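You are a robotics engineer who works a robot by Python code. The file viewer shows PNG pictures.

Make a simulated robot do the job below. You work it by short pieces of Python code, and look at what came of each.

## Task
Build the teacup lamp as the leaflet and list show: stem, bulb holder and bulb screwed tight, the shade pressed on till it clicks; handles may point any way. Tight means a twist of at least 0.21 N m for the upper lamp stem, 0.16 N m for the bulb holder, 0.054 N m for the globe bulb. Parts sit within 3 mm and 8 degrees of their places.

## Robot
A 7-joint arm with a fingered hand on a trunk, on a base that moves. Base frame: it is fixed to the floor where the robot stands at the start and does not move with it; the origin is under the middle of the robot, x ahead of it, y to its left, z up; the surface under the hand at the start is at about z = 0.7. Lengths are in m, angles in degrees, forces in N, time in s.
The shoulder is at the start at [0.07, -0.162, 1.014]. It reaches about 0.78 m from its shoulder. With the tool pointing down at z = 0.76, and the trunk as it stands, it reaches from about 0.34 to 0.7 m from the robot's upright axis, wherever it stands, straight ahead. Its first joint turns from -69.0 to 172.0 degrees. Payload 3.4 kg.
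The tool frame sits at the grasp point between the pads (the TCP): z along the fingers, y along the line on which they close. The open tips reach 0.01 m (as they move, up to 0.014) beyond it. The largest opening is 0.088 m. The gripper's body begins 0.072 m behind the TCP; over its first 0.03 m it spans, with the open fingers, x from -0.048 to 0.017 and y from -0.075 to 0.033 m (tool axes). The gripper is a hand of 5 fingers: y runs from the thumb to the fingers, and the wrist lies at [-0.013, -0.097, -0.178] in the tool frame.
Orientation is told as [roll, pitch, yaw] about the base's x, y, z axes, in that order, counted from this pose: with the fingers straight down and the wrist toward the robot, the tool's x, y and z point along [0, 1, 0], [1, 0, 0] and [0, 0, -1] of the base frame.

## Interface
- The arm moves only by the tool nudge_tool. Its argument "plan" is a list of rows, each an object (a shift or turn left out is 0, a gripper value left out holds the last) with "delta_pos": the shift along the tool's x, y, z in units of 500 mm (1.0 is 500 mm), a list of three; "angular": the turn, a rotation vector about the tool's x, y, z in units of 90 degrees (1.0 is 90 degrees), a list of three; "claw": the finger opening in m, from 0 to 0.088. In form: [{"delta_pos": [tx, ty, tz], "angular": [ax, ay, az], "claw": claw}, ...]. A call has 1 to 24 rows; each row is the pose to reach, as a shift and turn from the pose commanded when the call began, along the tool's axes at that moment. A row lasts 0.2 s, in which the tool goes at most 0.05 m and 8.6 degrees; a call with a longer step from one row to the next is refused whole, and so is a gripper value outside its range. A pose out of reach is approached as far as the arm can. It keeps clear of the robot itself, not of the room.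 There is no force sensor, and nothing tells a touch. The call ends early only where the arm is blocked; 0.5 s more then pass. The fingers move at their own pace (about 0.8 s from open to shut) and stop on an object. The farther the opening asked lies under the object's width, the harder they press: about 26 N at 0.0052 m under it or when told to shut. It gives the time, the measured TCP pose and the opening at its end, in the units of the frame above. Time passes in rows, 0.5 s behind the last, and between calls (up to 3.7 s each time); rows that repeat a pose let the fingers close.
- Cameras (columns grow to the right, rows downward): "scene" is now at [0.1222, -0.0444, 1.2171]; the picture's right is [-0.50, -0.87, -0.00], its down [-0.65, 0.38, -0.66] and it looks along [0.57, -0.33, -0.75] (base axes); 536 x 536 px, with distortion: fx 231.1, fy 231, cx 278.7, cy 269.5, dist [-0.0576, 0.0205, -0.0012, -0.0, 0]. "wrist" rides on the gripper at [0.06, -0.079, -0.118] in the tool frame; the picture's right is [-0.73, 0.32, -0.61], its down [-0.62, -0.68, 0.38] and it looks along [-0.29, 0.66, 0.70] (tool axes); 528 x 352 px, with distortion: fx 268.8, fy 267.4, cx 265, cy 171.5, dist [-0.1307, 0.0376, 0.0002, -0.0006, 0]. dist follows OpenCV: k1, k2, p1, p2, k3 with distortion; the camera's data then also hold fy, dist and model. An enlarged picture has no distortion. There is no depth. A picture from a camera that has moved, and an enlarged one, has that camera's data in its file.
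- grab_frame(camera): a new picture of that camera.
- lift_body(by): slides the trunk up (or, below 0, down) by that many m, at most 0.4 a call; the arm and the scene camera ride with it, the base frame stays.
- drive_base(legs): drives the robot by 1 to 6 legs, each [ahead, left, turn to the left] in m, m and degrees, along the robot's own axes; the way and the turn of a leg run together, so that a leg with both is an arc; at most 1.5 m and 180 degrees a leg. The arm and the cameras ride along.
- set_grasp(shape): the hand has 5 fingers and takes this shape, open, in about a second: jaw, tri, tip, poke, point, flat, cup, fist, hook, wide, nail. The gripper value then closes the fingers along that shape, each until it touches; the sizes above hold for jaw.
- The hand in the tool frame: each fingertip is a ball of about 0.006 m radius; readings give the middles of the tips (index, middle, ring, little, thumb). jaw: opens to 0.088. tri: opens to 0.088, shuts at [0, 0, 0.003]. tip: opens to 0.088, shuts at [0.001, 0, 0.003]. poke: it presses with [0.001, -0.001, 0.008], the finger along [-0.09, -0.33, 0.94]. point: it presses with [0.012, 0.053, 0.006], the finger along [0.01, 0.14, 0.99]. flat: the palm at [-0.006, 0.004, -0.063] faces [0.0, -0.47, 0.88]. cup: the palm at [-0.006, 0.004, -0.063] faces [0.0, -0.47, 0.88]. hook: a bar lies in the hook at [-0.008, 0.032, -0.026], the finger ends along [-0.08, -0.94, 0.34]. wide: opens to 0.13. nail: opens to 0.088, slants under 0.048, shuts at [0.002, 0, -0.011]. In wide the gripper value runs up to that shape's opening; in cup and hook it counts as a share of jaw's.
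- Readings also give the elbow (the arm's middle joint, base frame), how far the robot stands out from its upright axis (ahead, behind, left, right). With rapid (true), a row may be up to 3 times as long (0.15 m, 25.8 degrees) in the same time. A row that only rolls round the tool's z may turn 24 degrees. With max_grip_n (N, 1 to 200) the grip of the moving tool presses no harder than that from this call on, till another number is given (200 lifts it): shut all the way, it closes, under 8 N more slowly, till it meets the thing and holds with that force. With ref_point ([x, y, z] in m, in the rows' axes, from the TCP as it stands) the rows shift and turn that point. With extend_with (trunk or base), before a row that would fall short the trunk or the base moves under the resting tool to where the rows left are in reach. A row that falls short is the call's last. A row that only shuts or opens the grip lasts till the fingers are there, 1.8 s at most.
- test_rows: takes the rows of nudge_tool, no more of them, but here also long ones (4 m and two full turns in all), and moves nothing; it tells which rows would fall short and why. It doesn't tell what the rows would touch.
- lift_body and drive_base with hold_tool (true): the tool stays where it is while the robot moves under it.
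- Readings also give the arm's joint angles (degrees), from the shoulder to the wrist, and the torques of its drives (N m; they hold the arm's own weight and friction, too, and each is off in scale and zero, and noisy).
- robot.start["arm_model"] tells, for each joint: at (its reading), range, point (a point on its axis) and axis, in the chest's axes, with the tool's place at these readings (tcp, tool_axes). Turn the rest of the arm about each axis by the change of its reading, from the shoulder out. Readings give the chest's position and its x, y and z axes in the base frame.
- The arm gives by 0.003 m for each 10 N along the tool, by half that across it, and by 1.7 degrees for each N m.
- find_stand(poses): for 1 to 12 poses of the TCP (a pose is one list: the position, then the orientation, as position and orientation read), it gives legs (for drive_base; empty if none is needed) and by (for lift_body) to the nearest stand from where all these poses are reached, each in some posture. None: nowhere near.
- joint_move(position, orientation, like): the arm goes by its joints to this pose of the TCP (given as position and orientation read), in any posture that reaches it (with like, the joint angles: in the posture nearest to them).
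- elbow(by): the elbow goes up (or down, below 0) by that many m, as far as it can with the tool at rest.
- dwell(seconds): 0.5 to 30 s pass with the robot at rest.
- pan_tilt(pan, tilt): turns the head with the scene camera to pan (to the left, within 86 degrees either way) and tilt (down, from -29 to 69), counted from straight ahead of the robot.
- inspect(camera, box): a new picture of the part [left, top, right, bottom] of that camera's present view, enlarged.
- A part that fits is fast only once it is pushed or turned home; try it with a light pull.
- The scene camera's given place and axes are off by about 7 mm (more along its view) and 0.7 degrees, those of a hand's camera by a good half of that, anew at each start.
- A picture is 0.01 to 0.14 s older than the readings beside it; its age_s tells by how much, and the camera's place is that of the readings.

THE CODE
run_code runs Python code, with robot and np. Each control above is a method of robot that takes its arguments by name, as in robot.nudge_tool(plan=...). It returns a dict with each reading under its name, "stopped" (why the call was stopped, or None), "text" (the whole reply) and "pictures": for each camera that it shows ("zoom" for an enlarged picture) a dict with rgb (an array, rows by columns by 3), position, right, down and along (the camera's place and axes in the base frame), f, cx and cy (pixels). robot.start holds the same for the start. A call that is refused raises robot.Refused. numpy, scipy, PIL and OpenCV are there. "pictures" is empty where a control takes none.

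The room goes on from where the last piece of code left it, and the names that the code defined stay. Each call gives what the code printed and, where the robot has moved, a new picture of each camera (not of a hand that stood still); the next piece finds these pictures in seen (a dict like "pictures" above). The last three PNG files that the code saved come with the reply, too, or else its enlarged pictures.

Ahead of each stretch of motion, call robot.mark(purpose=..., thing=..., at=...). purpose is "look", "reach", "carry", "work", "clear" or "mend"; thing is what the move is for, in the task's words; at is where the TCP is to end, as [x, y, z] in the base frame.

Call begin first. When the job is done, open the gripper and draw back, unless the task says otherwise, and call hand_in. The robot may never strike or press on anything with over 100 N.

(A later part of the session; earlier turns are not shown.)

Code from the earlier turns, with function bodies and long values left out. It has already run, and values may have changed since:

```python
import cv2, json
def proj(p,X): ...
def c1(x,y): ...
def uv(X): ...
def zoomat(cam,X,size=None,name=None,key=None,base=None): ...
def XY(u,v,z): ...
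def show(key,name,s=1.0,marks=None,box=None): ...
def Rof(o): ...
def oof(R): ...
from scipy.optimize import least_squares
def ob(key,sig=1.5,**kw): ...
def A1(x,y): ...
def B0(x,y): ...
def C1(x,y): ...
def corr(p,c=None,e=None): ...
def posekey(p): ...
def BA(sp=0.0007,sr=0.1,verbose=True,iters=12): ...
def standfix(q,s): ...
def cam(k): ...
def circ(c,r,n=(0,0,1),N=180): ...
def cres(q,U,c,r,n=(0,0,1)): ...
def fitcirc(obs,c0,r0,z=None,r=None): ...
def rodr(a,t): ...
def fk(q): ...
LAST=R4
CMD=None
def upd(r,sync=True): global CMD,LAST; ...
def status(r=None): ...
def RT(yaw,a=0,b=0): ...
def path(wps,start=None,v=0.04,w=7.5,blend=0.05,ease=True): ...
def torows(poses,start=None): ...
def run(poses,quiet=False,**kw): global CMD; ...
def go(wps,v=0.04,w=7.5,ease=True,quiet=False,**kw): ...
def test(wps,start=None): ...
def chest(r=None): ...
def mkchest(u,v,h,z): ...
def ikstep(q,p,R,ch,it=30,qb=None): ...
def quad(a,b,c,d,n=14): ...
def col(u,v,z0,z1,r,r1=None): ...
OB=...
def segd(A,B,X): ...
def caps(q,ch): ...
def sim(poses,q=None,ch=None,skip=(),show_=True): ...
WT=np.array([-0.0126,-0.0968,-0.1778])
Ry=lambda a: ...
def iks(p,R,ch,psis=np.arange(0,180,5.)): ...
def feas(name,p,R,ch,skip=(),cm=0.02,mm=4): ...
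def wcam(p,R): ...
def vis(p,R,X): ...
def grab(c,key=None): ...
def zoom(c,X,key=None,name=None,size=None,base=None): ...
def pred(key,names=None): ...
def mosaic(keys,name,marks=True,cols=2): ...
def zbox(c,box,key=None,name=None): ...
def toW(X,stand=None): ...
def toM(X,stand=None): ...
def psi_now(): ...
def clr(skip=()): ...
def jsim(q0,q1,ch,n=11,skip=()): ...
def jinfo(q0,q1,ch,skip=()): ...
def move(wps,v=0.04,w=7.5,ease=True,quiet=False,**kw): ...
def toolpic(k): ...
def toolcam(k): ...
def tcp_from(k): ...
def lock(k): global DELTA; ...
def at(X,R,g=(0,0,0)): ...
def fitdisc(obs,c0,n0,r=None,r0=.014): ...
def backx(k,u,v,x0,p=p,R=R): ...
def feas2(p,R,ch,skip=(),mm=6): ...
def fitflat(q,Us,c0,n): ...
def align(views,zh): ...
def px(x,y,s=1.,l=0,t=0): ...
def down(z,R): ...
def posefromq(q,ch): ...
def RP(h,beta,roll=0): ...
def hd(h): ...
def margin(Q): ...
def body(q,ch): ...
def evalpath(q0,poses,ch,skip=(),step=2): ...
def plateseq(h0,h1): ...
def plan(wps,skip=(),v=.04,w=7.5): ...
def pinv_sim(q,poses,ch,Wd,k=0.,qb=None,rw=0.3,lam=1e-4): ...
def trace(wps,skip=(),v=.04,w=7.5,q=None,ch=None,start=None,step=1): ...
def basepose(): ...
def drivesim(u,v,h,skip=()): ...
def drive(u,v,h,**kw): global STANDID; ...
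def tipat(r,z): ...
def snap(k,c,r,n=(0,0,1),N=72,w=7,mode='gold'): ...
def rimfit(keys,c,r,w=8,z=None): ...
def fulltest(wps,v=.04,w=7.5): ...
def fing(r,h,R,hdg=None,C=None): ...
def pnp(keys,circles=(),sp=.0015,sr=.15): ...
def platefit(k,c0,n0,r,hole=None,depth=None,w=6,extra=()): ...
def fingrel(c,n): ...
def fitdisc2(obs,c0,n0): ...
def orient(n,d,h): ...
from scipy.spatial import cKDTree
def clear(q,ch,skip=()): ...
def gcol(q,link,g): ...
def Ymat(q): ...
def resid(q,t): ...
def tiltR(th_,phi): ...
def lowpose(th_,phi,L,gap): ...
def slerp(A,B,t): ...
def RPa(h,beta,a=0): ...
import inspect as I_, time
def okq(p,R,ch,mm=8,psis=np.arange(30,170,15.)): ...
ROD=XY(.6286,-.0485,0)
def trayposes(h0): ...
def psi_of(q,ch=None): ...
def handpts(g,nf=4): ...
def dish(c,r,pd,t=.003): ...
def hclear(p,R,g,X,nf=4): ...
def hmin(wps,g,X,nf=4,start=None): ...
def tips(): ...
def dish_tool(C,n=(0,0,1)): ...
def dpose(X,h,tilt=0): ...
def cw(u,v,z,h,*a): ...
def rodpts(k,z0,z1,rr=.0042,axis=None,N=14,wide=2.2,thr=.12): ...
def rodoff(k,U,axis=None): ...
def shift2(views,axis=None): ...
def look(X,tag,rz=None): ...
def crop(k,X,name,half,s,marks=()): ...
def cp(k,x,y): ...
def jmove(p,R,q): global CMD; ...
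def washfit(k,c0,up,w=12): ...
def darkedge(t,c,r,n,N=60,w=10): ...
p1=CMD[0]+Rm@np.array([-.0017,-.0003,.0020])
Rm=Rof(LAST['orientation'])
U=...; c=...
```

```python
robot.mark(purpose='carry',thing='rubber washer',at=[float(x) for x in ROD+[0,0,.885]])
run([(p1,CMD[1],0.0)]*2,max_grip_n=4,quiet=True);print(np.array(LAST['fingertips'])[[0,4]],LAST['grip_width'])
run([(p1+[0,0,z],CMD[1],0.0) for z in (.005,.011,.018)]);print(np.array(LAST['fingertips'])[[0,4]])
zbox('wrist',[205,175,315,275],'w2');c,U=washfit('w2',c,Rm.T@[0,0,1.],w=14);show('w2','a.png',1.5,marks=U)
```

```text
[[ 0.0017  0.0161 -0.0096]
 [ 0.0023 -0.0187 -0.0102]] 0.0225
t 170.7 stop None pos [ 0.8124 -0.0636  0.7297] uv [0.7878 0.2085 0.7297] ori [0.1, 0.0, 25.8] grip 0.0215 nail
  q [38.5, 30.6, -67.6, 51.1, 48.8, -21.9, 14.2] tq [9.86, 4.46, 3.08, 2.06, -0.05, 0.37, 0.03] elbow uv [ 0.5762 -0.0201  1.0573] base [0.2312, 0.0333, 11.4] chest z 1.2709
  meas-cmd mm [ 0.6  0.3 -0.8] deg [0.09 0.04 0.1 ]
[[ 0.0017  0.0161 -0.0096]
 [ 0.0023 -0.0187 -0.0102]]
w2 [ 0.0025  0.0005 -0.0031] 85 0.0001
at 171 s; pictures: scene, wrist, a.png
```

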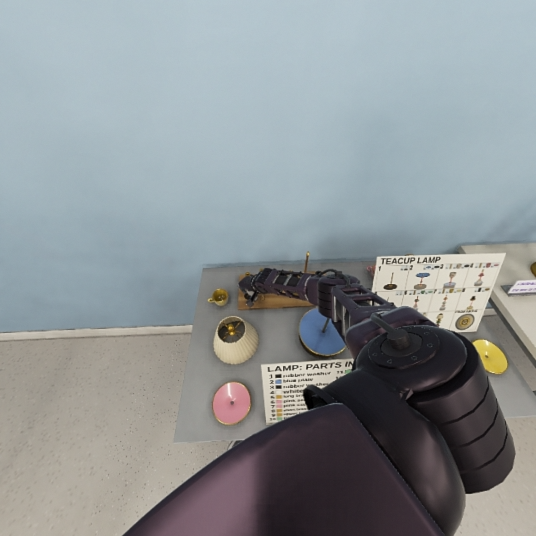

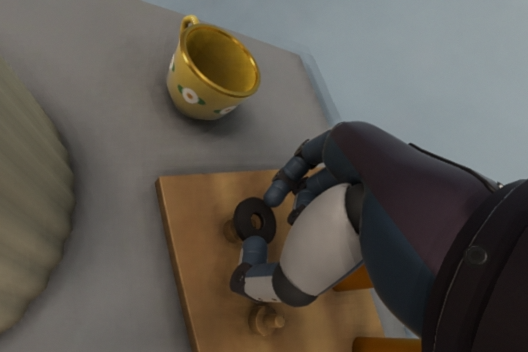

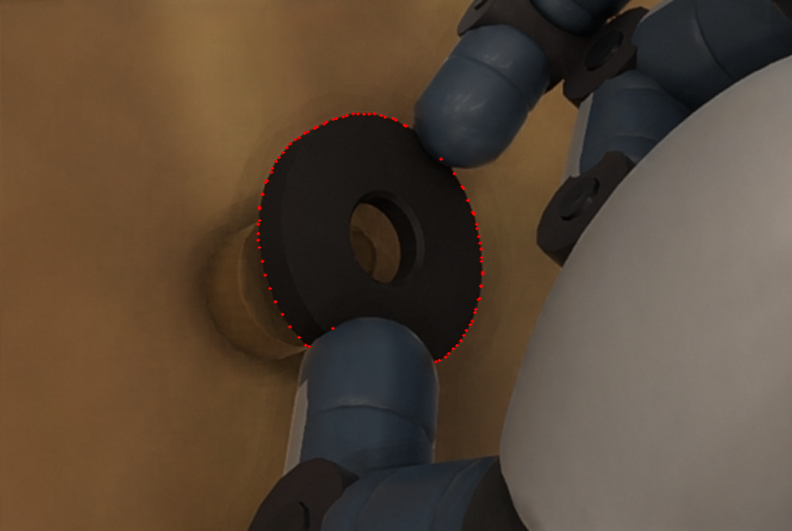

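```python
t=toolcam('w2')
def washfit2(k,c0,n0,w=12):
    t=toolcam(k);c=np.array(c0,float);n=np.array(n0,float)
    for it in range(3):
        U=np.vstack([darkedge(t,c,.01427,n,w=w),darkedge(t,c-.0032*n,.01427,n,w=w)])
        def un(x): m=np.r_[x[3:5],-1.];return x[:3],m/np.linalg.norm(m)
        def f(x): c,n=un(x);return np.minimum(cres(t,U,c,.01427,n),cres(t,U,c-.0032*n,.01427,n))
        s=least_squares(f,np.r_[c,-n[:2]/n[2]],x_scale=[.001]*3+[.1,.1],loss='soft_l1',f_scale=.0001);c,n=un(s.x)
    print(k,c.round(4),n.round(3),len(U),np.median(np.abs(s.fun)).round(5));return c,n
c,n=washfit2('w2',c,[0,0,-1.])
GW=c-.0032*n;Rr=RT(45)
wc=[(XY(.775,.19,.79),Rr,0.0,.025),(XY(.715,.09,.895),Rr,0.0),(XY(.655,-.005,.925),Rr,0.0),(ROD+[0,0,.9075]-Rr@GW,Rr,0.0,.025)]
trace(wc,step=2);print(fulltest(wc))
```

```text
w2 [ 0.003  -0.0006 -0.0047] [-0.042  0.004 -0.999] 74 3e-05
[0.783 0.201 0.753] [ 37.  35. -65.  61.  42. -27.  21.] [(0.048, 'sl', 'palm2'), (0.054, 'ycup', 'tips')]
[0.768 0.179 0.8  ] [ 34.  45. -61.  80.  38. -35.  28.] [(0.085, 'sl', 'palm2'), (0.091, 'lamp', 'fore')]
[0.74  0.132 0.851] [ 29.  59. -58.  99.  37. -40.  35.] [(0.112, 'lamp', 'fore'), (0.124, 'sl', 'tips')]
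[0.708 0.08  0.895] [ 23.  73. -55. 114.  37. -38.  42.] [(0.104, 'lamp', 'wrist'), (0.125, 'list', 'cam')]
[0.67  0.018 0.917] [ 14.  90. -56. 124.  25. -28.  57.] [(0.057, 'lamp', 'tips'), (0.108, 'list', 'cam')]
[ 0.642 -0.03   0.914] [ 15.  99. -69. 126.  -2. -19.  83.] [(0.018, 'lamp', 'tips'), (0.088, 'list', 'cam')]
[ 0.631 -0.05   0.906] [ 21. 100. -79. 125. -16. -17.  95.] [(0.013, 'lamp', 'tips'), (0.075, 'list', 'cam')]
every row is in reach
at 171 s; pictures: scene, wrist
```

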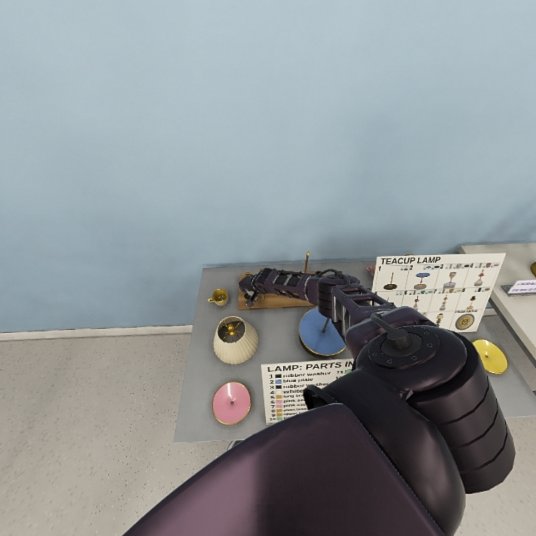

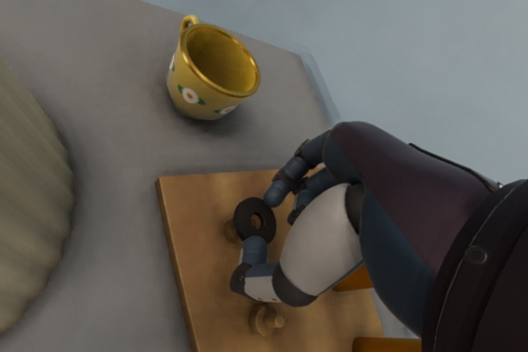

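```python
for yw in (70,90):
    Rr=RT(yw)
    wc=[(XY(.778,.19,.79),RT(48),0.0,.025),(XY(.73,.09,.895),RT(45+(yw-45)*.55),0.0),(XY(.665,-.01,.925),RT(45+(yw-45)*.9),0.0),(ROD+[0,0,.9075]-Rr@GW,Rr,0.0,.025)]
    trace(wc,step=3);print(fulltest(wc))
```

```text
[0.784 0.201 0.753] [ 38.  36. -66.  61.  45. -26.  18.] [(0.048, 'sl', 'palm2'), (0.054, 'ycup', 'tips')]
[0.761 0.155 0.827] [ 36.  53. -65.  87.  48. -33.  19.] [(0.096, 'sl', 'tips'), (0.105, 'lamp', 'fore')]
[0.72  0.075 0.897] [ 35.  75. -67. 107.  62. -29.   9.] [(0.11, 'lamp', 'wrist'), (0.143, 'list', 'cam')]
[ 0.662 -0.012  0.92 ] [ 30.  94. -73. 116.  92. -14. -26.] [(0.033, 'lamp', 'tips'), (0.114, 'list', 'cam')]
[ 0.632 -0.049  0.906] [ 37.  99. -89. 116. 125.  -9. -65.] [(0.014, 'lamp', 'tips'), (0.085, 'list', 'cam')]
every row is in reach
[0.784 0.201 0.753] [ 38.  36. -66.  61.  45. -26.  18.] [(0.048, 'sl', 'palm2'), (0.054, 'ycup', 'tips')]
[0.761 0.155 0.827] [ 38.  54. -68.  85.  54. -31.  12.] [(0.097, 'sl', 'tips'), (0.108, 'lamp', 'fore')]
[0.72  0.076 0.897] [ 41.  75. -71. 102.  85. -29. -22.] [(0.107, 'lamp', 'cam'), (0.152, 'list', 'cam')]
[ 0.662 -0.011  0.92 ] [ 34.  92. -73. 109. 121. -28. -68.] [(0.036, 'lamp', 'tips'), (0.129, 'list', 'cam')]
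[ 0.632 -0.048  0.906] [ 32.  96. -79. 109. 137. -26. -91.] [(0.013, 'lamp', 'tips'), (0.101, 'list', 'cam')]
every row is in reach
at 171 s; pictures: scene, wrist
```

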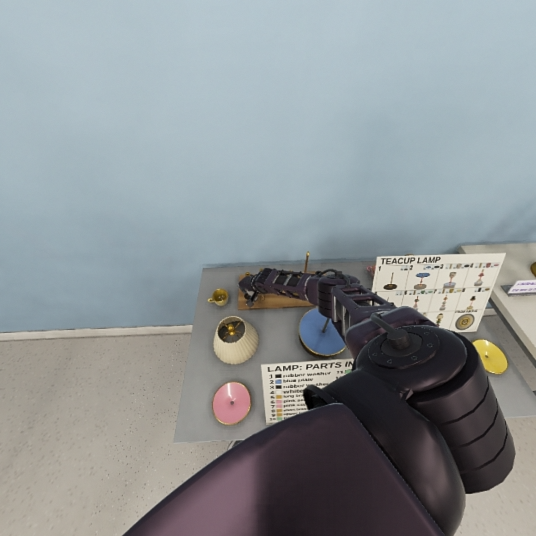

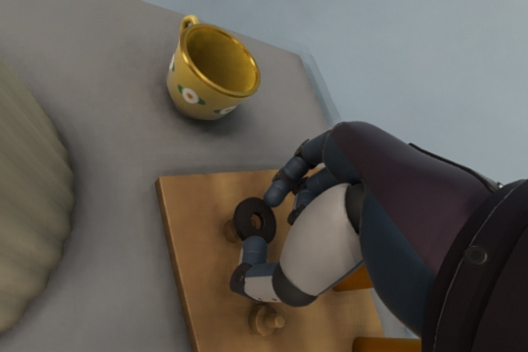

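```python
move(wc)
look(ROD+[0,0,.905],'r')
print(np.array(LAST['fingertips'])[[0,4]])
c,n=washfit2('r_wz',c,n,w=16);Rm=Rof(LAST['orientation']);print('washer top',uv(LAST['position']+Rm@c))
show('r_wz','a.png',1.5,marks=proj(cam('r_wz'),ROD+[0,0,.8994]));crop('r_sz',ROD+[0,0,.8994],'b.png',80,5)
```

```text
t 174.6 stop None pos [ 0.579  -0.2539  0.9054] uv [ 0.6304 -0.0483  0.9054] ori [-0.1, 0.0, 70.5] grip 0.0206 nail
  q [32.3, 95.9, -79.5, 110.0, 135.2, -25.9, -89.0] tq [2.39, 9.56, 3.2, 0.26, 0.19, -0.1, 0.02] elbow uv [ 0.5099 -0.2631  1.274 ] base [0.2312, 0.0333, 11.4] chest z 1.2695
  meas-cmd mm [-1.4  0.1 -0.6] deg [-0.03 -0.09 -0.2 ]
[[ 0.0019  0.0151 -0.0106]
 [-0.0002 -0.0194 -0.0113]]
r_wz [ 0.0032 -0.0008 -0.0043] [-0.016  0.01  -1.   ] 67 3e-05
washer top [ 0.6272 -0.049   0.9097]
r_sz crop (5, 183, 194)
at 175 s; pictures: scene, wrist, a.png, b.png
```

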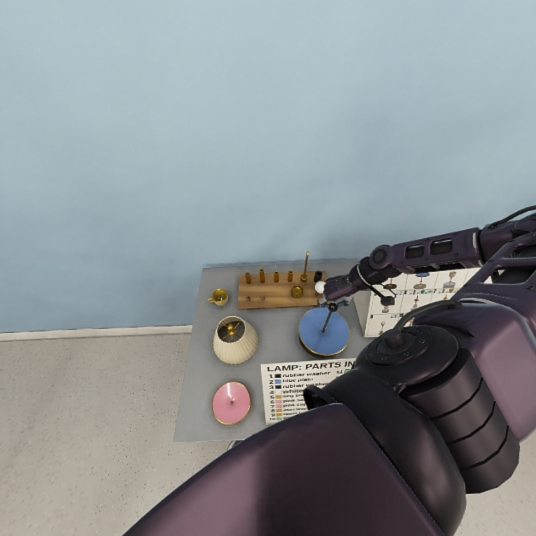

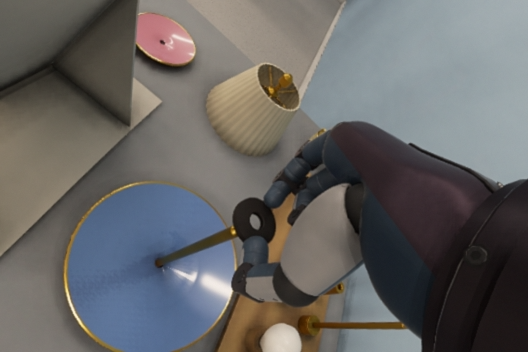

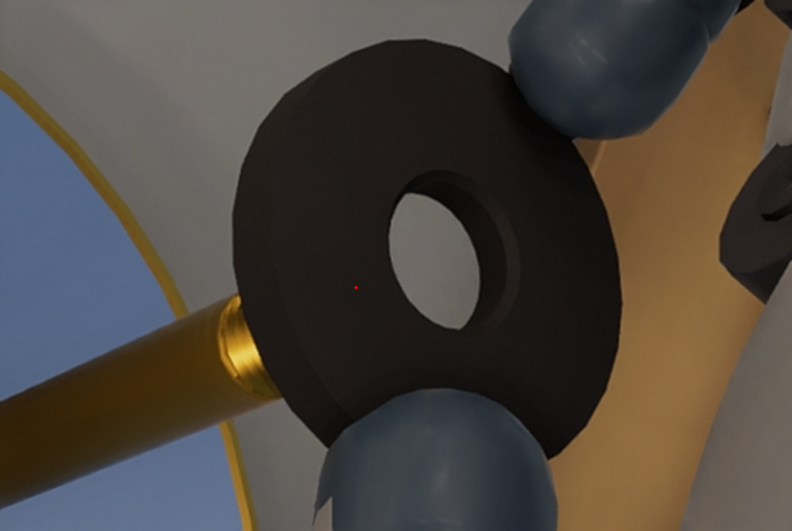

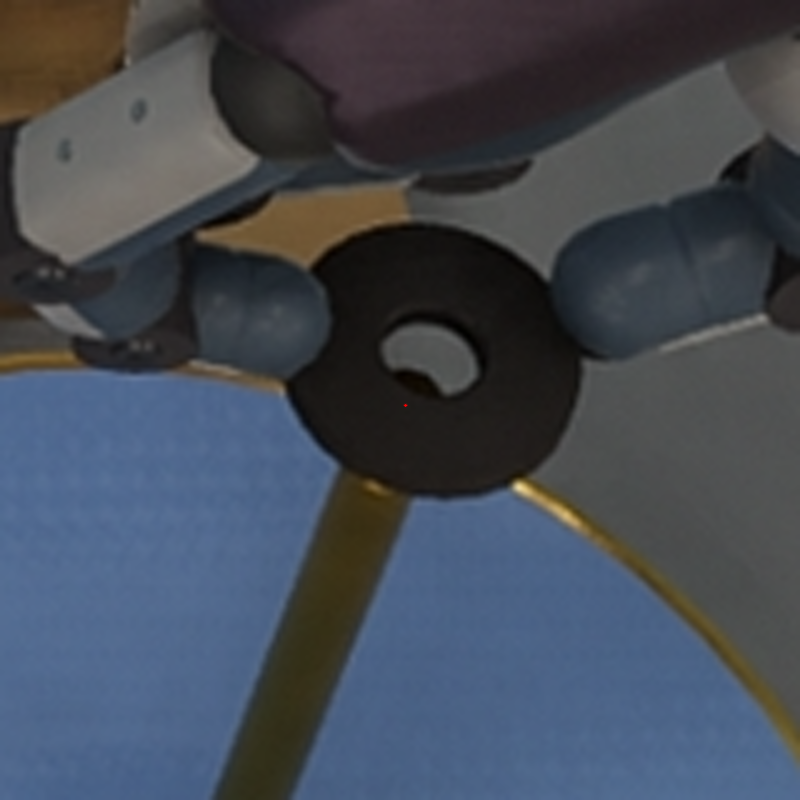

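```python
def rodo(k,z0,z1,**kw):
    o=rodoff(k,rodpts(k,z0,z1,**kw),kw.get('axis'))[0];print('   rod in',k,o[:,1].round(2));return np.median(o[:,1])
ow=rodo('r_wz',.85,.88);os_=rodo('r_sz',.83,.875)
x=shift2([('r_sz',cp('r_sz',433,353),os_),('r_wz',px(454.5,249,1.5),ow)])
```

```text
rod in r_wz [0.73 0.73 0.76 0.78 0.81 0.8  0.89 0.94 0.96 0.94]
   rod in r_sz [-0.05 -0.01  0.02  0.06  0.03  0.    0.1   0.07  0.05  0.08  0.06  0.03
  0.07  0.04]
   r_sz n [-0.49 -0.87  0.  ] off 0.62 z 0.9103
   r_wz n [ 0.8  -0.59  0.  ] off -0.53 z 0.9105
   shift uv mm [0.83 0.24 0.  ]
at 175 s; pictures: none, as the robot has not moved
```

```python
p1=CMD[0]+x+[0,0,-.0065]
run([(p1+[0,0,.002],CMD[1],0.0),(p1,CMD[1],0.0)])
look(ROD+[0,0,.90],'r')
c,n=washfit2('r_wz',c,n,w=16);Rm=Rof(LAST['orientation']);print('washer top',uv(LAST['position']+Rm@c))
show('r_wz','a.png',1.5,marks=proj(cam('r_wz'),ROD+[0,0,.8994]));crop('r_sz',ROD+[0,0,.8994],'b.png',50,8)
```

```text
t 175.4 stop None pos [ 0.5803 -0.2542  0.8993] uv [ 0.6317 -0.0481  0.8993] ori [0.0, 0.0, 70.5] grip 0.0206 nail
  q [32.2, 95.0, -80.1, 108.8, 135.9, -25.7, -90.2] tq [2.34, 10.05, 3.11, 0.68, 0.21, 0.04, -0.03] elbow uv [ 0.5123 -0.2615  1.2715] base [0.2312, 0.0333, 11.4] chest z 1.2695
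  meas-cmd mm [-1.  -0.2 -0.2] deg [ 0.   0.  -0.2]
r_wz [ 0.0033 -0.0008 -0.0044] [-0.018  0.009 -1.   ] 66 3e-05
washer top [ 0.6284 -0.0489  0.9037]
r_sz crop (8, 219, 218)
at 175 s; pictures: scene, wrist, a.png, b.png
```

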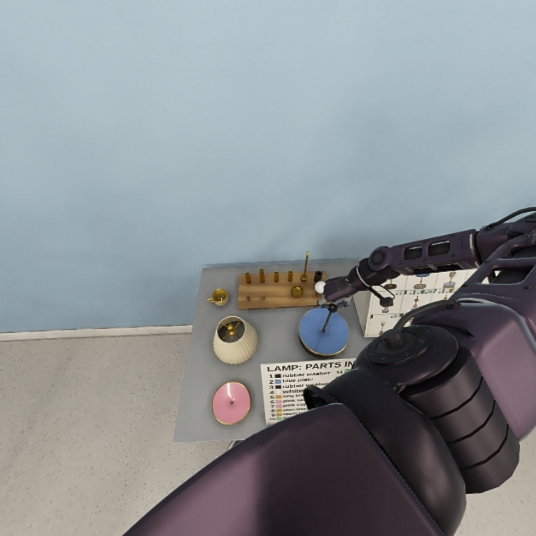

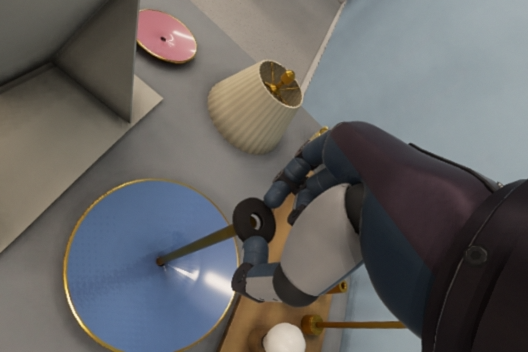

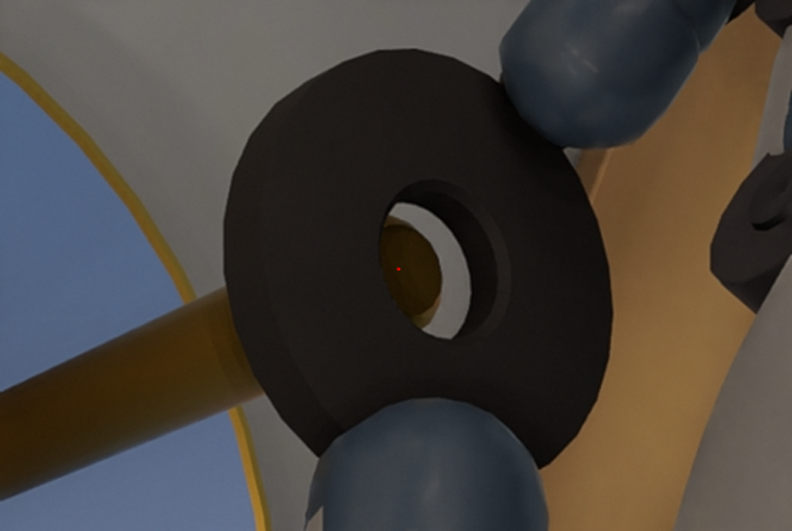

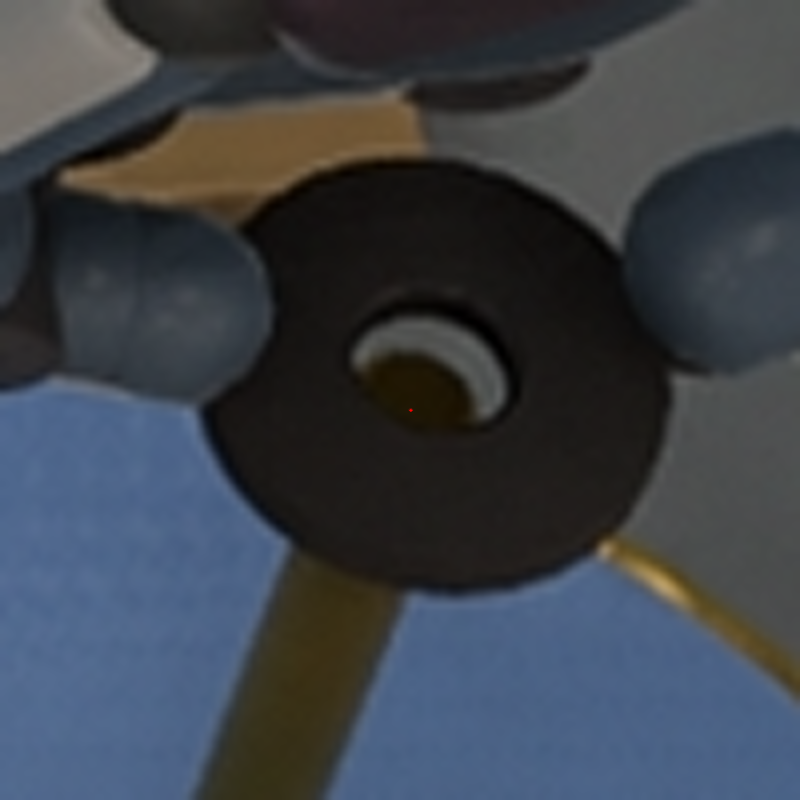

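```python
p2=p1+[0,0,-.016]
run([(p1+[0,0,-z],CMD[1],0.0) for z in (.004,.009,.016)],quiet=True)
zbox('wrist',[205,175,315,275],'w2');show('w2','c.png',1.0)
robot.mark(purpose='clear',thing='rubber washer',at=[float(x) for x in p2+[0,0,.05]])
run([(p2,CMD[1],.044)],max_grip_n=200)
look(ROD+[0,0,.76],'r');show('r_sz','a.png',1.5);show('r_wz','b.png',1.5)
```

```text
t 177.8 stop None pos [ 0.5796 -0.2537  0.8834] uv [ 0.6309 -0.0479  0.8834] ori [-0.1, 0.0, 70.4] grip 0.0431 nail
  q [31.6, 92.8, -81.5, 106.7, 137.9, -24.4, -93.3] tq [3.17, 10.2, 3.02, 0.49, 0.26, -0.07, 0.01] elbow uv [ 0.5146 -0.259   1.2623] base [0.2312, 0.0333, 11.4] chest z 1.2695
  meas-cmd mm [-1.7  0.3 -0.1] deg [-0.03 -0.09 -0.3 ]
at 178 s; pictures: scene, wrist, c.png, a.png, b.png
```

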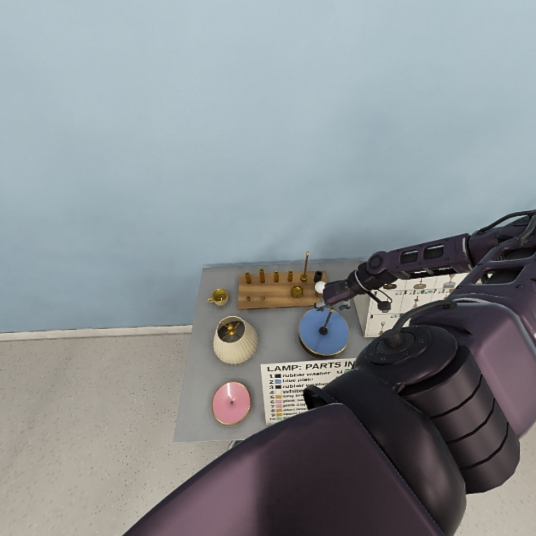

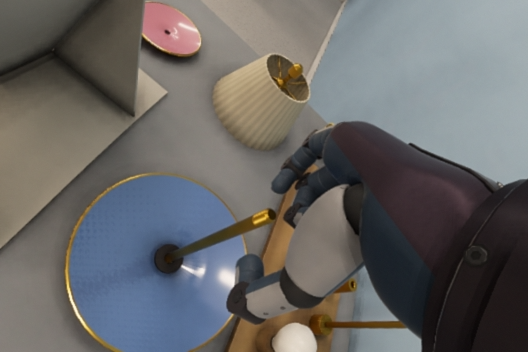

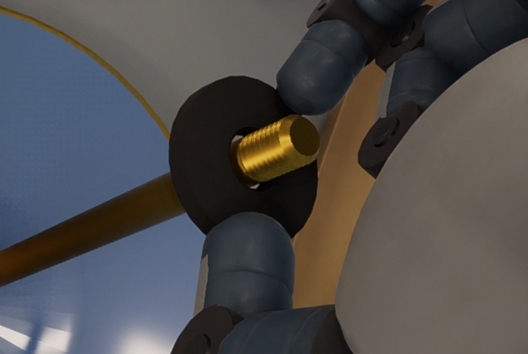

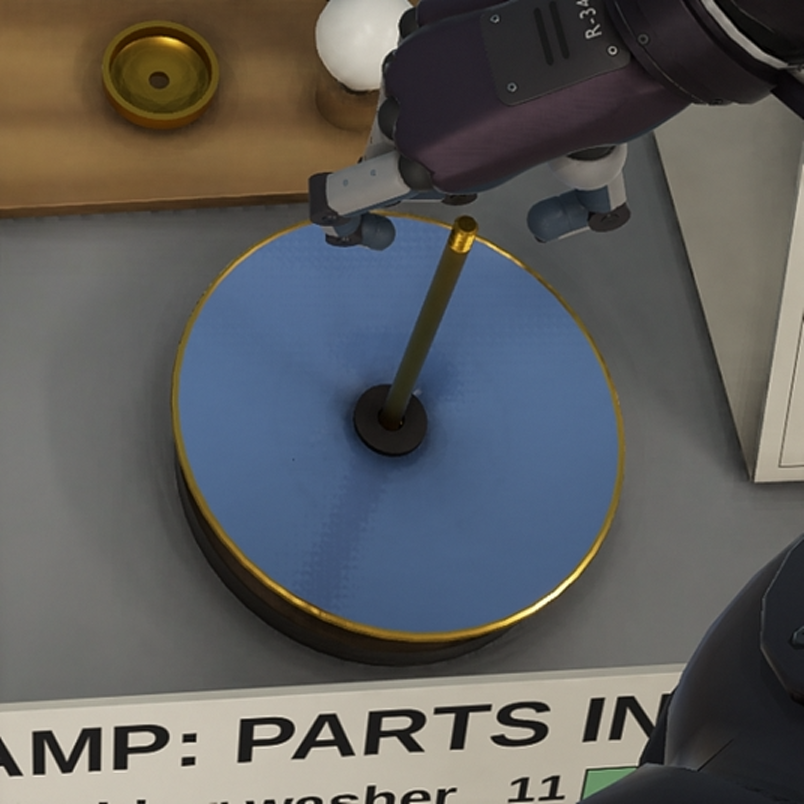

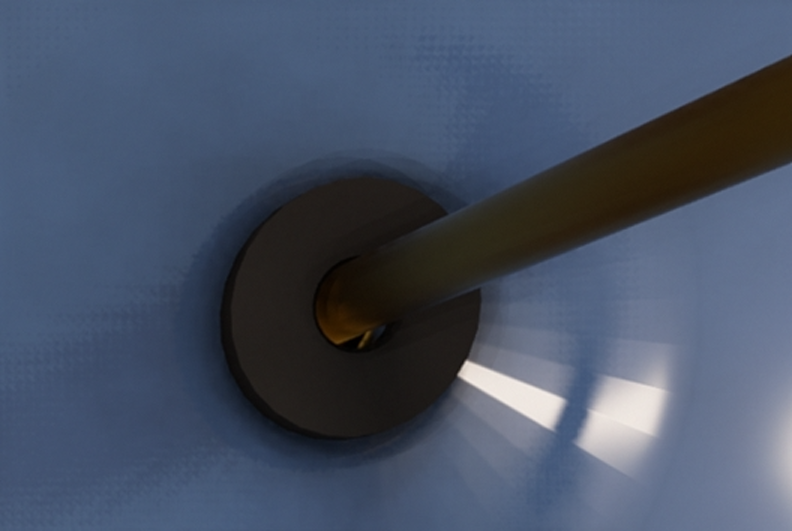

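```python
Uw=np.array([px(x,y,1.5) for x,y in [(231,310),(255,232),(310,188),(370,177),(440,207),(481,300),(465,362),(400,422),(340,435),(255,392)]])
Us=np.array([px(x,y,1.5) for x,y in [(354,418),(364,394),(385,384),(420,398),(428,423),(418,444),(392,453),(366,442)]])
c_,r_,e=fitcirc({'r_wz':Uw,'r_sz':Us},ROD+[0,0,.743],.01427,r=.01427);print(uv(c_),e)
show('W6','a.png',1.8);mosaic(['w6_cups','w6_foot','w6_right','w6_rack'],'b.png',marks=False)
```

```text
[ 0.6305 -0.0494  0.7413] 0.0003021430712002208
at 178 s; pictures: a.png, b.png
```

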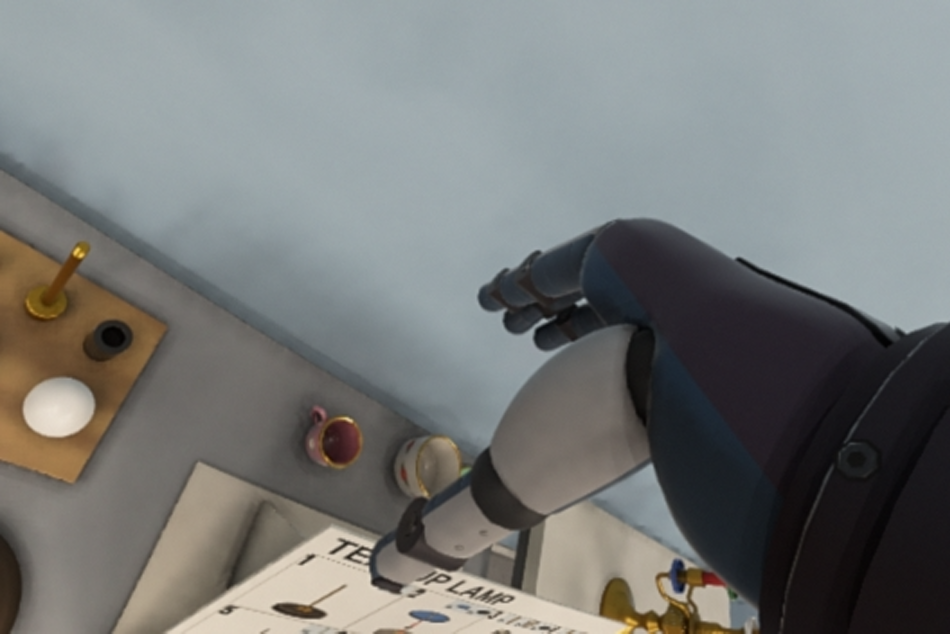

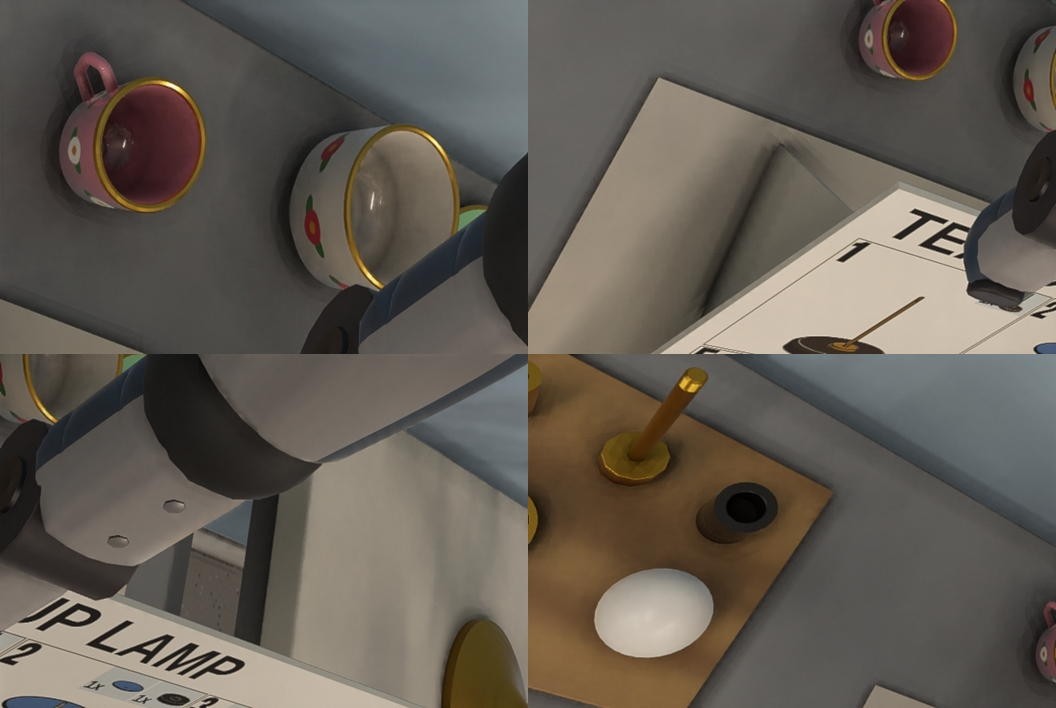

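```python
OB['leaf']=quad(XY(.606,-.2,.70),XY(.606,-.625,.70),XY(.762,-.625,.963),XY(.762,-.2,.963),n=22)
def colu(u,v,h):
    a=np.radians(h);return max(u+x*np.cos(a)-y*np.sin(a) for x in (-.19,-.08) for y in (-.06,.06))
def legok(u,v): return min(np.hypot(u-L[0],v-L[1]) for L in ((.375,.36),(.375,.40),(.375,-.64),(.375,-.68),(.36,-.78)))-.261
LT=cKDTree(OB['leaf'])
def fastclr(q,ch):
    C=caps(q,ch);o=9
    for k,(A,B,r) in C.items():
        P_=A+np.linspace(0,1,12)[:,None]*(B-A);o=min(o,LT.query(P_)[0].min()-r,.975-max(uv(A)[0],uv(B)[0])-r)
    return o
BW=XY(.90,-.478,.742)
res=[];t0=time.time()
for z in (1.24,1.32):
  for u,h in ((.34,0),(.34,20),(.33,40),(.29,60),(.34,-20)):
    for v in (-.34,-.24,-.14):
      if legok(u,v)<.02 or colu(u,v,h)>.32: continue
      ch_=mkchest(u,v,h,z)
      for yaw,a in ((-90,20),(-90,10),(-60,20),(-120,20),(-30,20),(0,20),(90,0),(60,20),(30,20),(-90,0)):
        s=okq(BW,RT(yaw,a),ch_,psis=[100,120,140,160,175])
        if s:
            b=max((round(fastclr(x[1],ch_),3),round(x[2]),x[0]) for x in s);res.append((b,yaw,a,u,v,h,z))
print(time.time()-t0,len(res))
for key in sorted({r[1:3] for r in res}): print(key,[ (float(r[0][0]),)+r[0][1:]+r[3:] for r in sorted([r for r in res if r[1:3]==key])[::-1][:4]])
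```

```text
1.162644863128662 115
(-120, 20) [(-0.009, 21, 140, 0.33, -0.14, 40, 1.24), (-0.009, 19, 140, 0.34, -0.14, 20, 1.24), (-0.009, 16, 140, 0.33, -0.24, 40, 1.24), (-0.009, 12, 140, 0.34, -0.24, 20, 1.24)]
(-90, 0) [(-0.015, 21, 140, 0.34, -0.14, 20, 1.24), (-0.015, 21, 140, 0.33, -0.24, 40, 1.24), (-0.015, 18, 160, 0.33, -0.14, 40, 1.24), (-0.015, 17, 140, 0.33, -0.34, 40, 1.24)]
(-90, 10) [(0.009, 38, 160, 0.29, -0.24, 60, 1.24), (0.009, 31, 140, 0.33, -0.24, 40, 1.32), (0.009, 26, 140, 0.33, -0.34, 40, 1.32), (0.009, 23, 140, 0.33, -0.24, 40, 1.24)]
(-90, 20) [(0.003, 16, 140, 0.33, -0.34, 40, 1.24), (-0.001, 17, 160, 0.29, -0.34, 60, 1.24), (-0.004, 22, 175, 0.29, -0.24, 60, 1.24), (-0.006, 25, 140, 0.33, -0.34, 40, 1.32)]
(-60, 20) [(-0.028, 10, 160, 0.33, -0.34, 40, 1.32), (-0.031, 11, 175, 0.33, -0.24, 40, 1.32), (-0.033, 15, 175, 0.29, -0.24, 60, 1.24), (-0.033, 11, 175, 0.33, -0.14, 40, 1.24)]
(-30, 20) [(-0.033, 20, 175, 0.29, -0.34, 60, 1.24), (-0.036, 9, 160, 0.33, -0.24, 40, 1.24), (-0.037, 30, 175, 0.29, -0.24, 60, 1.24), (-0.037, 27, 175, 0.33, -0.24, 40, 1.32)]
(0, 20) [(-0.022, 15, 160, 0.33, -0.34, 40, 1.24), (-0.025, 15, 175, 0.33, -0.34, 40, 1.32), (-0.027, 49, 175, 0.29, -0.34, 60, 1.24), (-0.027, 17, 175, 0.33, -0.24, 40, 1.24)]
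(30, 20) [(0.006, 24, 160, 0.33, -0.34, 40, 1.24), (-0.006, 22, 140, 0.34, -0.34, 20, 1.24), (-0.01, 30, 175, 0.29, -0.34, 60, 1.24), (-0.012, 26, 175, 0.33, -0.24, 40, 1.24)]
(90, 0) [(0.014, 29, 140, 0.33, -0.34, 40, 1.24), (0.014, 26, 120, 0.34, -0.34, 20, 1.24)]
at 178 s; pictures: none, as the robot has not moved
```

```python
print('joint7 axis in tool',(fk(np.zeros(7)+10)[1].T@fk(np.zeros(7)+10)[3][6]).round(3),WT)
res=[];t0=time.time()
for z in (1.27,1.33,1.39):
  for u,h in ((.30,10),(.34,0),(.34,20),(.30,30),(.33,40),(.29,60)):
    for v in (-.34,-.27,-.2):
      if legok(u,v)<.02 or colu(u,v,h)>.32: continue
      ch_=mkchest(u,v,h,z)
      for yaw,b in ((180,-25),(150,-25),(210,-25),(120,-25),(240,-25)):
        s=okq(XY(.90,-.478,.738)+.041*hd(yaw),RT(yaw,0,b),ch_,psis=[100,120,140,160,175])
        if s:
            b_=max((round(fastclr(x[1],ch_),3),round(x[2]),x[0]) for x in s);res.append((b_,yaw,b,u,v,h,z))
print(time.time()-t0,len(res))
for key in sorted({r[1:3] for r in res}): print(key,[ (float(r[0][0]),)+r[0][1:]+r[3:] for r in sorted([r for r in res if r[1:3]==key])[::-1][:7]])
```

```text
joint7 axis in tool [-0.     0.602  0.799] [-0.0126 -0.0968 -0.1778]
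0.8489100933074951 70
(120, -25) [(0.03, 40, 160, 0.29, -0.34, 60, 1.27), (0.03, 40, 140, 0.33, -0.27, 40, 1.27), (0.03, 39, 120, 0.33, -0.34, 40, 1.27), (0.03, 36, 140, 0.33, -0.2, 40, 1.27), (0.03, 34, 120, 0.34, -0.27, 20, 1.27), (0.03, 34, 120, 0.34, -0.34, 20, 1.27), (0.03, 25, 175, 0.29, -0.27, 60, 1.27)]
(150, -25) [(0.045, 28, 140, 0.33, -0.34, 40, 1.27), (0.045, 9, 160, 0.33, -0.27, 40, 1.27), (0.044, 14, 175, 0.29, -0.34, 60, 1.27), (0.043, 14, 160, 0.33, -0.34, 40, 1.33), (0.04, 24, 160, 0.33, -0.2, 40, 1.27), (0.039, 11, 140, 0.34, -0.34, 20, 1.27), (0.037, 8, 175, 0.33, -0.27, 40, 1.33)]
(180, -25) [(0.04, 10, 160, 0.33, -0.27, 40, 1.27), (0.039, 29, 140, 0.33, -0.34, 40, 1.27), (0.038, 14, 160, 0.33, -0.34, 40, 1.33), (0.037, 17, 175, 0.29, -0.34, 60, 1.27), (0.034, 11, 140, 0.34, -0.34, 20, 1.27), (0.033, 27, 160, 0.33, -0.2, 40, 1.27), (0.033, 9, 175, 0.33, -0.27, 40, 1.33)]
(210, -25) [(0.03, 39, 140, 0.33, -0.34, 40, 1.33), (0.03, 37, 140, 0.33, -0.27, 40, 1.27), (0.03, 33, 140, 0.33, -0.34, 40, 1.27), (0.03, 12, 175, 0.33, -0.27, 40, 1.33), (0.03, 12, 140, 0.34, -0.34, 20, 1.27), (0.029, 43, 160, 0.29, -0.34, 60, 1.27), (0.029, 32, 160, 0.33, -0.2, 40, 1.27)]
(240, -25) [(0.001, 39, 140, 0.33, -0.27, 40, 1.27), (0.001, 36, 140, 0.33, -0.34, 40, 1.27), (0.001, 33, 140, 0.3, -0.27, 30, 1.27), (0.001, 29, 140, 0.34, -0.2, 20, 1.27), (0.001, 28, 120, 0.34, -0.27, 20, 1.27), (0.001, 27, 120, 0.34, -0.34, 20, 1.27), (0.001, 27, 120, 0.3, -0.34, 30, 1.27)]
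at 178 s; pictures: none, as the robot has not moved
```

```python
US,VS,HS=.32,-.32,38
chN=mkchest(US,VS,HS,1.27);print('column',colu(US,VS,HS),'legs',legok(US,VS))
Rb=RT(165,0,-25);pbw=XY(.90,-.478,.738)+.041*hd(165)
ph=XY(.85,-.45,1.02)
for ps_,q,m in okq(ph,Rb,chN,psis=np.arange(60,180,15.)):
    Q,mg,w_,e=evalpath(q,path([(pbw+[0,0,.1],Rb),(pbw,Rb)],start=(ph,Rb)),chN,(),1);print(ps_,q.round(),'->',Q[-1].round(),mg,w_,round(fastclr(Q[-1],chN),3))
def carryover(p,R,chA,chB): return chB[0]+chB[1]@chA[1].T@(p-chA[0]),chB[1]@chA[1].T@R
ch=chest();pj,Rj=carryover(ph,Rb,chN,ch);print(uv(pj))
wl=[(CMD[0]+[0,0,.05],CMD[1])];q1=trace(wl,step=9)[-1]
for ps_,q,m in okq(pj,Rj,ch,psis=np.arange(60,180,15.)): print(ps_,q.round(),jinfo(q1,q,ch))
```

```text
column 0.2938988282310017 legs 0.0636921619010844
[ 0.7175 -0.0923  1.0185]
[ 0.633 -0.048  0.934] [ 33. 100. -77. 113. 135. -29. -86.] [(0.043, 'lamp', 'tips'), (0.121, 'list', 'cam')]
at 178 s; pictures: none, as the robot has not moved
```

```python
for yaw in (165,150):
  Rb=RT(yaw,0,-25);pbw=XY(.90,-.478,.738)+.041*hd(yaw)
  for ps_,q,m in okq(pbw,Rb,chN,psis=np.arange(100,180,10.)):
    Q,mg,w_,e=evalpath(q,path([(pbw+[0,0,.1],Rb),(pbw+[0,0,.2],Rb),(ph,RT(yaw,0,-45))],start=(pbw,Rb)),chN,(),1);print(yaw,ps_,q.round(),round(fastclr(q,chN),3),'->',Q[3].round(),Q[5].round(),Q[-1].round(),mg,w_)
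```

```text
165 100.0 [  21.   58.  -53.   59.   84.  -61. -137.] 0.012 -> [  21.   75.  -49.   85.   88.  -68. -125.] [  24.   84.  -47.   96.   92.  -73. -119.] [ 26.  97. -43. 122.  78. -71. -96.] 8 (0.018, 'leaf', 'fore')
165 100.0 [ 21.  58. -53.  59. -96.  61.  43.] 0.012 -> [ 21.  75. -49.  85. -92.  68.  55.] [ 24.  84. -47.  96. -88.  73.  61.] [  26.   97.  -43.  122. -102.   71.   84.] 8 (0.018, 'leaf', 'fore')
165 110.0 [  29.   60.  -68.   59.   92.  -56. -137.] 0.019 -> [  33.   77.  -66.   85.   92.  -64. -125.] [  38.   85.  -63.   96.   93.  -71. -119.] [ 43.  95. -58. 122.  77. -74. -97.] 7 (0.026, 'leaf', 'fore')
165 110.0 [ 29.  60. -68.  59. -88.  56.  43.] 0.019 -> [ 33.  77. -66.  85. -88.  64.  55.] [ 38.  85. -63.  96. -87.  71.  61.] [  43.   95.  -58.  122. -103.   74.   83.] 7 (0.026, 'leaf', 'fore')
165 120.0 [  38.   61.  -85.   59.  101.  -51. -138.] 0.026 -> [  47.   78.  -83.   85.   96.  -61. -125.] [  54.   86.  -80.   96.   95.  -70. -120.] [ 60.  95. -74. 122.  76. -76. -97.] 5 (0.032, 'leaf', 'fore')
165 120.0 [ 38.  61. -85.  59. -79.  51.  42.] 0.026 -> [ 47.  78. -83.  85. -84.  61.  55.] [ 54.  86. -80.  96. -85.  70.  60.] [  60.   95.  -74.  122. -104.   76.   83.] 5 (0.032, 'leaf', 'fore')
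165 130.0 [  47.   61. -102.   59.  111.  -45. -140.] 0.032 -> [  62.   78. -102.   85.  100.  -57. -125.] [  71.   86.  -98.   96.   96.  -68. -120.] [ 78.  94. -91. 122.  76. -77. -97.] 4 (0.038, 'leaf', 'fore')
165 130.0 [  47.   61. -102.   59.  -69.   45.   40.] 0.032 -> [  62.   78. -102.   85.  -80.   57.   55.] [ 71.  86. -98.  96. -84.  68.  60.] [  78.   94.  -91.  122. -104.   77.   83.] 4 (0.038, 'leaf', 'fore')
165 140.0 [  56.   59. -118.   59.  122.  -41. -143.] 0.037 -> [  78.   76. -123.   85.  105.  -52. -127.] [  90.   85. -119.   96.   97.  -66. -120.] [  99.   95. -111.  122.   75.  -79.  -98.] 2 (0.042, 'leaf', 'fore')
165 140.0 [  56.   59. -118.   59.  -58.   41.   37.] 0.037 -> [  78.   76. -123.   85.  -75.   52.   53.] [  90.   85. -119.   96.  -83.   66.   60.] [  99.   95. -111.  122. -105.   79.   82.] 2 (0.042, 'leaf', 'fore')
165 150.0 [  63.   57. -133.   59.  134.  -36. -148.] 0.041 -> [  95.   71. -147.   85.  114.  -45. -130.] [ 116.   82. -148.   96.  101.  -62. -121.] [ 129.   97. -138.  122.   74.  -83.  -99.] -2 (0.042, 'leaf', 'palm1')
165 150.0 [  63.   57. -133.   59.  -46.   36.   32.] 0.041 -> [  95.   71. -147.   85.  -66.   45.   50.] [ 116.   82. -148.   96.  -79.   62.   59.] [ 129.   97. -138.  122. -106.   83.   81.] -2 (0.042, 'leaf', 'palm1')
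150 100.0 [  24.   57.  -55.   57.   87.  -59. -124.] 0.015 -> [  25.   74.  -52.   83.   90.  -66. -111.] [  28.   83.  -50.   95.   93.  -72. -105.] [ 32.  92. -46. 120.  77. -78. -81.] 3 (0.021, 'leaf', 'fore')
150 100.0 [ 24.  57. -55.  57. -93.  59.  56.] 0.015 -> [ 25.  74. -52.  83. -90.  66.  69.] [ 28.  83. -50.  95. -87.  72.  75.] [  32.   92.  -46.  120. -103.   78.   99.] 3 (0.021, 'leaf', 'fore')
150 110.0 [  31.   59.  -70.   57.   96.  -54. -124.] 0.023 -> [  37.   76.  -69.   83.   94.  -62. -111.] [  42.   84.  -66.   95.   94.  -70. -105.] [ 48.  92. -61. 120.  77. -79. -82.] 2 (0.029, 'leaf', 'fore')
150 110.0 [ 31.  59. -70.  57. -84.  54.  56.] 0.023 -> [ 37.  76. -69.  83. -86.  62.  69.] [ 42.  84. -66.  95. -86.  70.  75.] [  48.   92.  -61.  120. -103.   79.   98.] 2 (0.029, 'leaf', 'fore')
150 120.0 [  40.   60.  -87.   57.  105.  -49. -126.] 0.03 -> [  50.   77.  -86.   83.   98.  -58. -111.] [  57.   84.  -82.   95.   96.  -68. -105.] [ 64.  92. -77. 120.  76. -80. -82.] 1 (0.036, 'leaf', 'fore')
150 120.0 [ 40.  60. -87.  57. -75.  49.  54.] 0.03 -> [ 50.  77. -86.  83. -82.  58.  69.] [ 57.  84. -82.  95. -84.  68.  75.] [  64.   92.  -77.  120. -104.   80.   98.] 1 (0.036, 'leaf', 'fore')
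150 130.0 [  48.   59. -103.   57.  115.  -44. -128.] 0.036 -> [  65.   76. -105.   83.  103.  -54. -112.] [  74.   84. -101.   95.   98.  -66. -105.] [ 82.  92. -94. 120.  76. -80. -82.] 1 (0.041, 'leaf', 'fore')
150 130.0 [  48.   59. -103.   57.  -65.   44.   52.] 0.036 -> [  65.   76. -105.   83.  -77.   54.   68.] [  74.   84. -101.   95.  -82.   66.   74.] [  82.   92.  -94.  120. -104.   80.   98.] 1 (0.041, 'leaf', 'fore')
150 140.0 [  56.   58. -119.   57.  127.  -39. -132.] 0.041 -> [  81.   74. -126.   83.  109.  -49. -114.] [  94.   83. -123.   95.  100.  -63. -106.] [ 104.   92. -115.  120.   76.  -81.  -82.] 0 (0.046, 'leaf', 'fore')
150 140.0 [  56.   58. -119.   57.  -53.   39.   48.] 0.041 -> [  81.   74. -126.   83.  -71.   49.   66.] [  93.   83. -123.   95.  -80.   63.   74.] [ 104.   92. -115.  120. -104.   81.   98.] 0 (0.046, 'leaf', 'fore')
150 150.0 [  63.   55. -133.   57.  140.  -36. -138.] 0.045 -> [  96.   69. -150.   83.  120.  -41. -119.] [ 120.   78. -156.   95.  107.  -56. -108.] [ 140.   93. -150.  120.   75.  -83.  -83.] -9 (0.05, 'leaf', 'fore')
150 150.0 [  63.   55. -133.   57.  -40.   36.   42.] 0.045 -> [  96.   69. -150.   83.  -60.   41.   61.] [ 120.   78. -155.   95.  -73.   56.   72.] [ 140.   93. -150.  120. -105.   83.   97.] -9 (0.05, 'leaf', 'fore')
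at 178 s; pictures: none, as the robot has not moved
```

```python
BC=XY(.90,-.478,0)
def bowlposes(y0,y1,b=-25):
    o=[]
    for c,y in ((BC+[0,0,.738],y0),(XY(.895,-.47,.82),y0),(XY(.87,-.30,.90),(2*y0+y1)/3),(XY(.80,-.16,.95),(y0+2*y1)/3),(XY(.70,-.08,.965),y1),(ROD+[0,0,.95],y1),(ROD+[0,0,.782],y1)):
        o.append((c+.041*hd(y),RT(y,0,b)))
    return o
res=[];t0=time.time()
for (u,v,h,z) in ((.32,-.32,38,1.27),(.32,-.32,38,1.32),(.33,-.25,38,1.30),(.33,-.32,25,1.30),(.29,-.32,55,1.32),(.33,-.18,38,1.28)):
  ch_=mkchest(u,v,h,z)
  for y0,y1 in ((150,150),(150,200),(180,240),(180,200),(150,110)):
    TP=bowlposes(y0,y1);ps_=path(TP[1:],start=TP[0],v=.06,w=12)
    for psi,q,m in okq(*TP[0],ch_,psis=[120,135,150]):
        if q[4]<0: continue
        Q=pinv_sim(q,ps_,ch_,None);c=min(fastclr(x,ch_) for x in [q]+list(Q));cl=min(min(clear(x,ch_,[k for k in OB if k!='list']).values())[0] for x in Q[-4:])
        res.append((round(min(margin(Q),m)),round(float(c),3),float(cl),round(Q[:,1].max()),psi,y0,y1,u,v,h,z))
print(time.time()-t0)
for r in sorted([r for r in res if r[1]>.03 and r[2]>.025])[::-1][:25]: print(r)
```

```text
5.095637083053589
at 178 s; pictures: none, as the robot has not moved
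```

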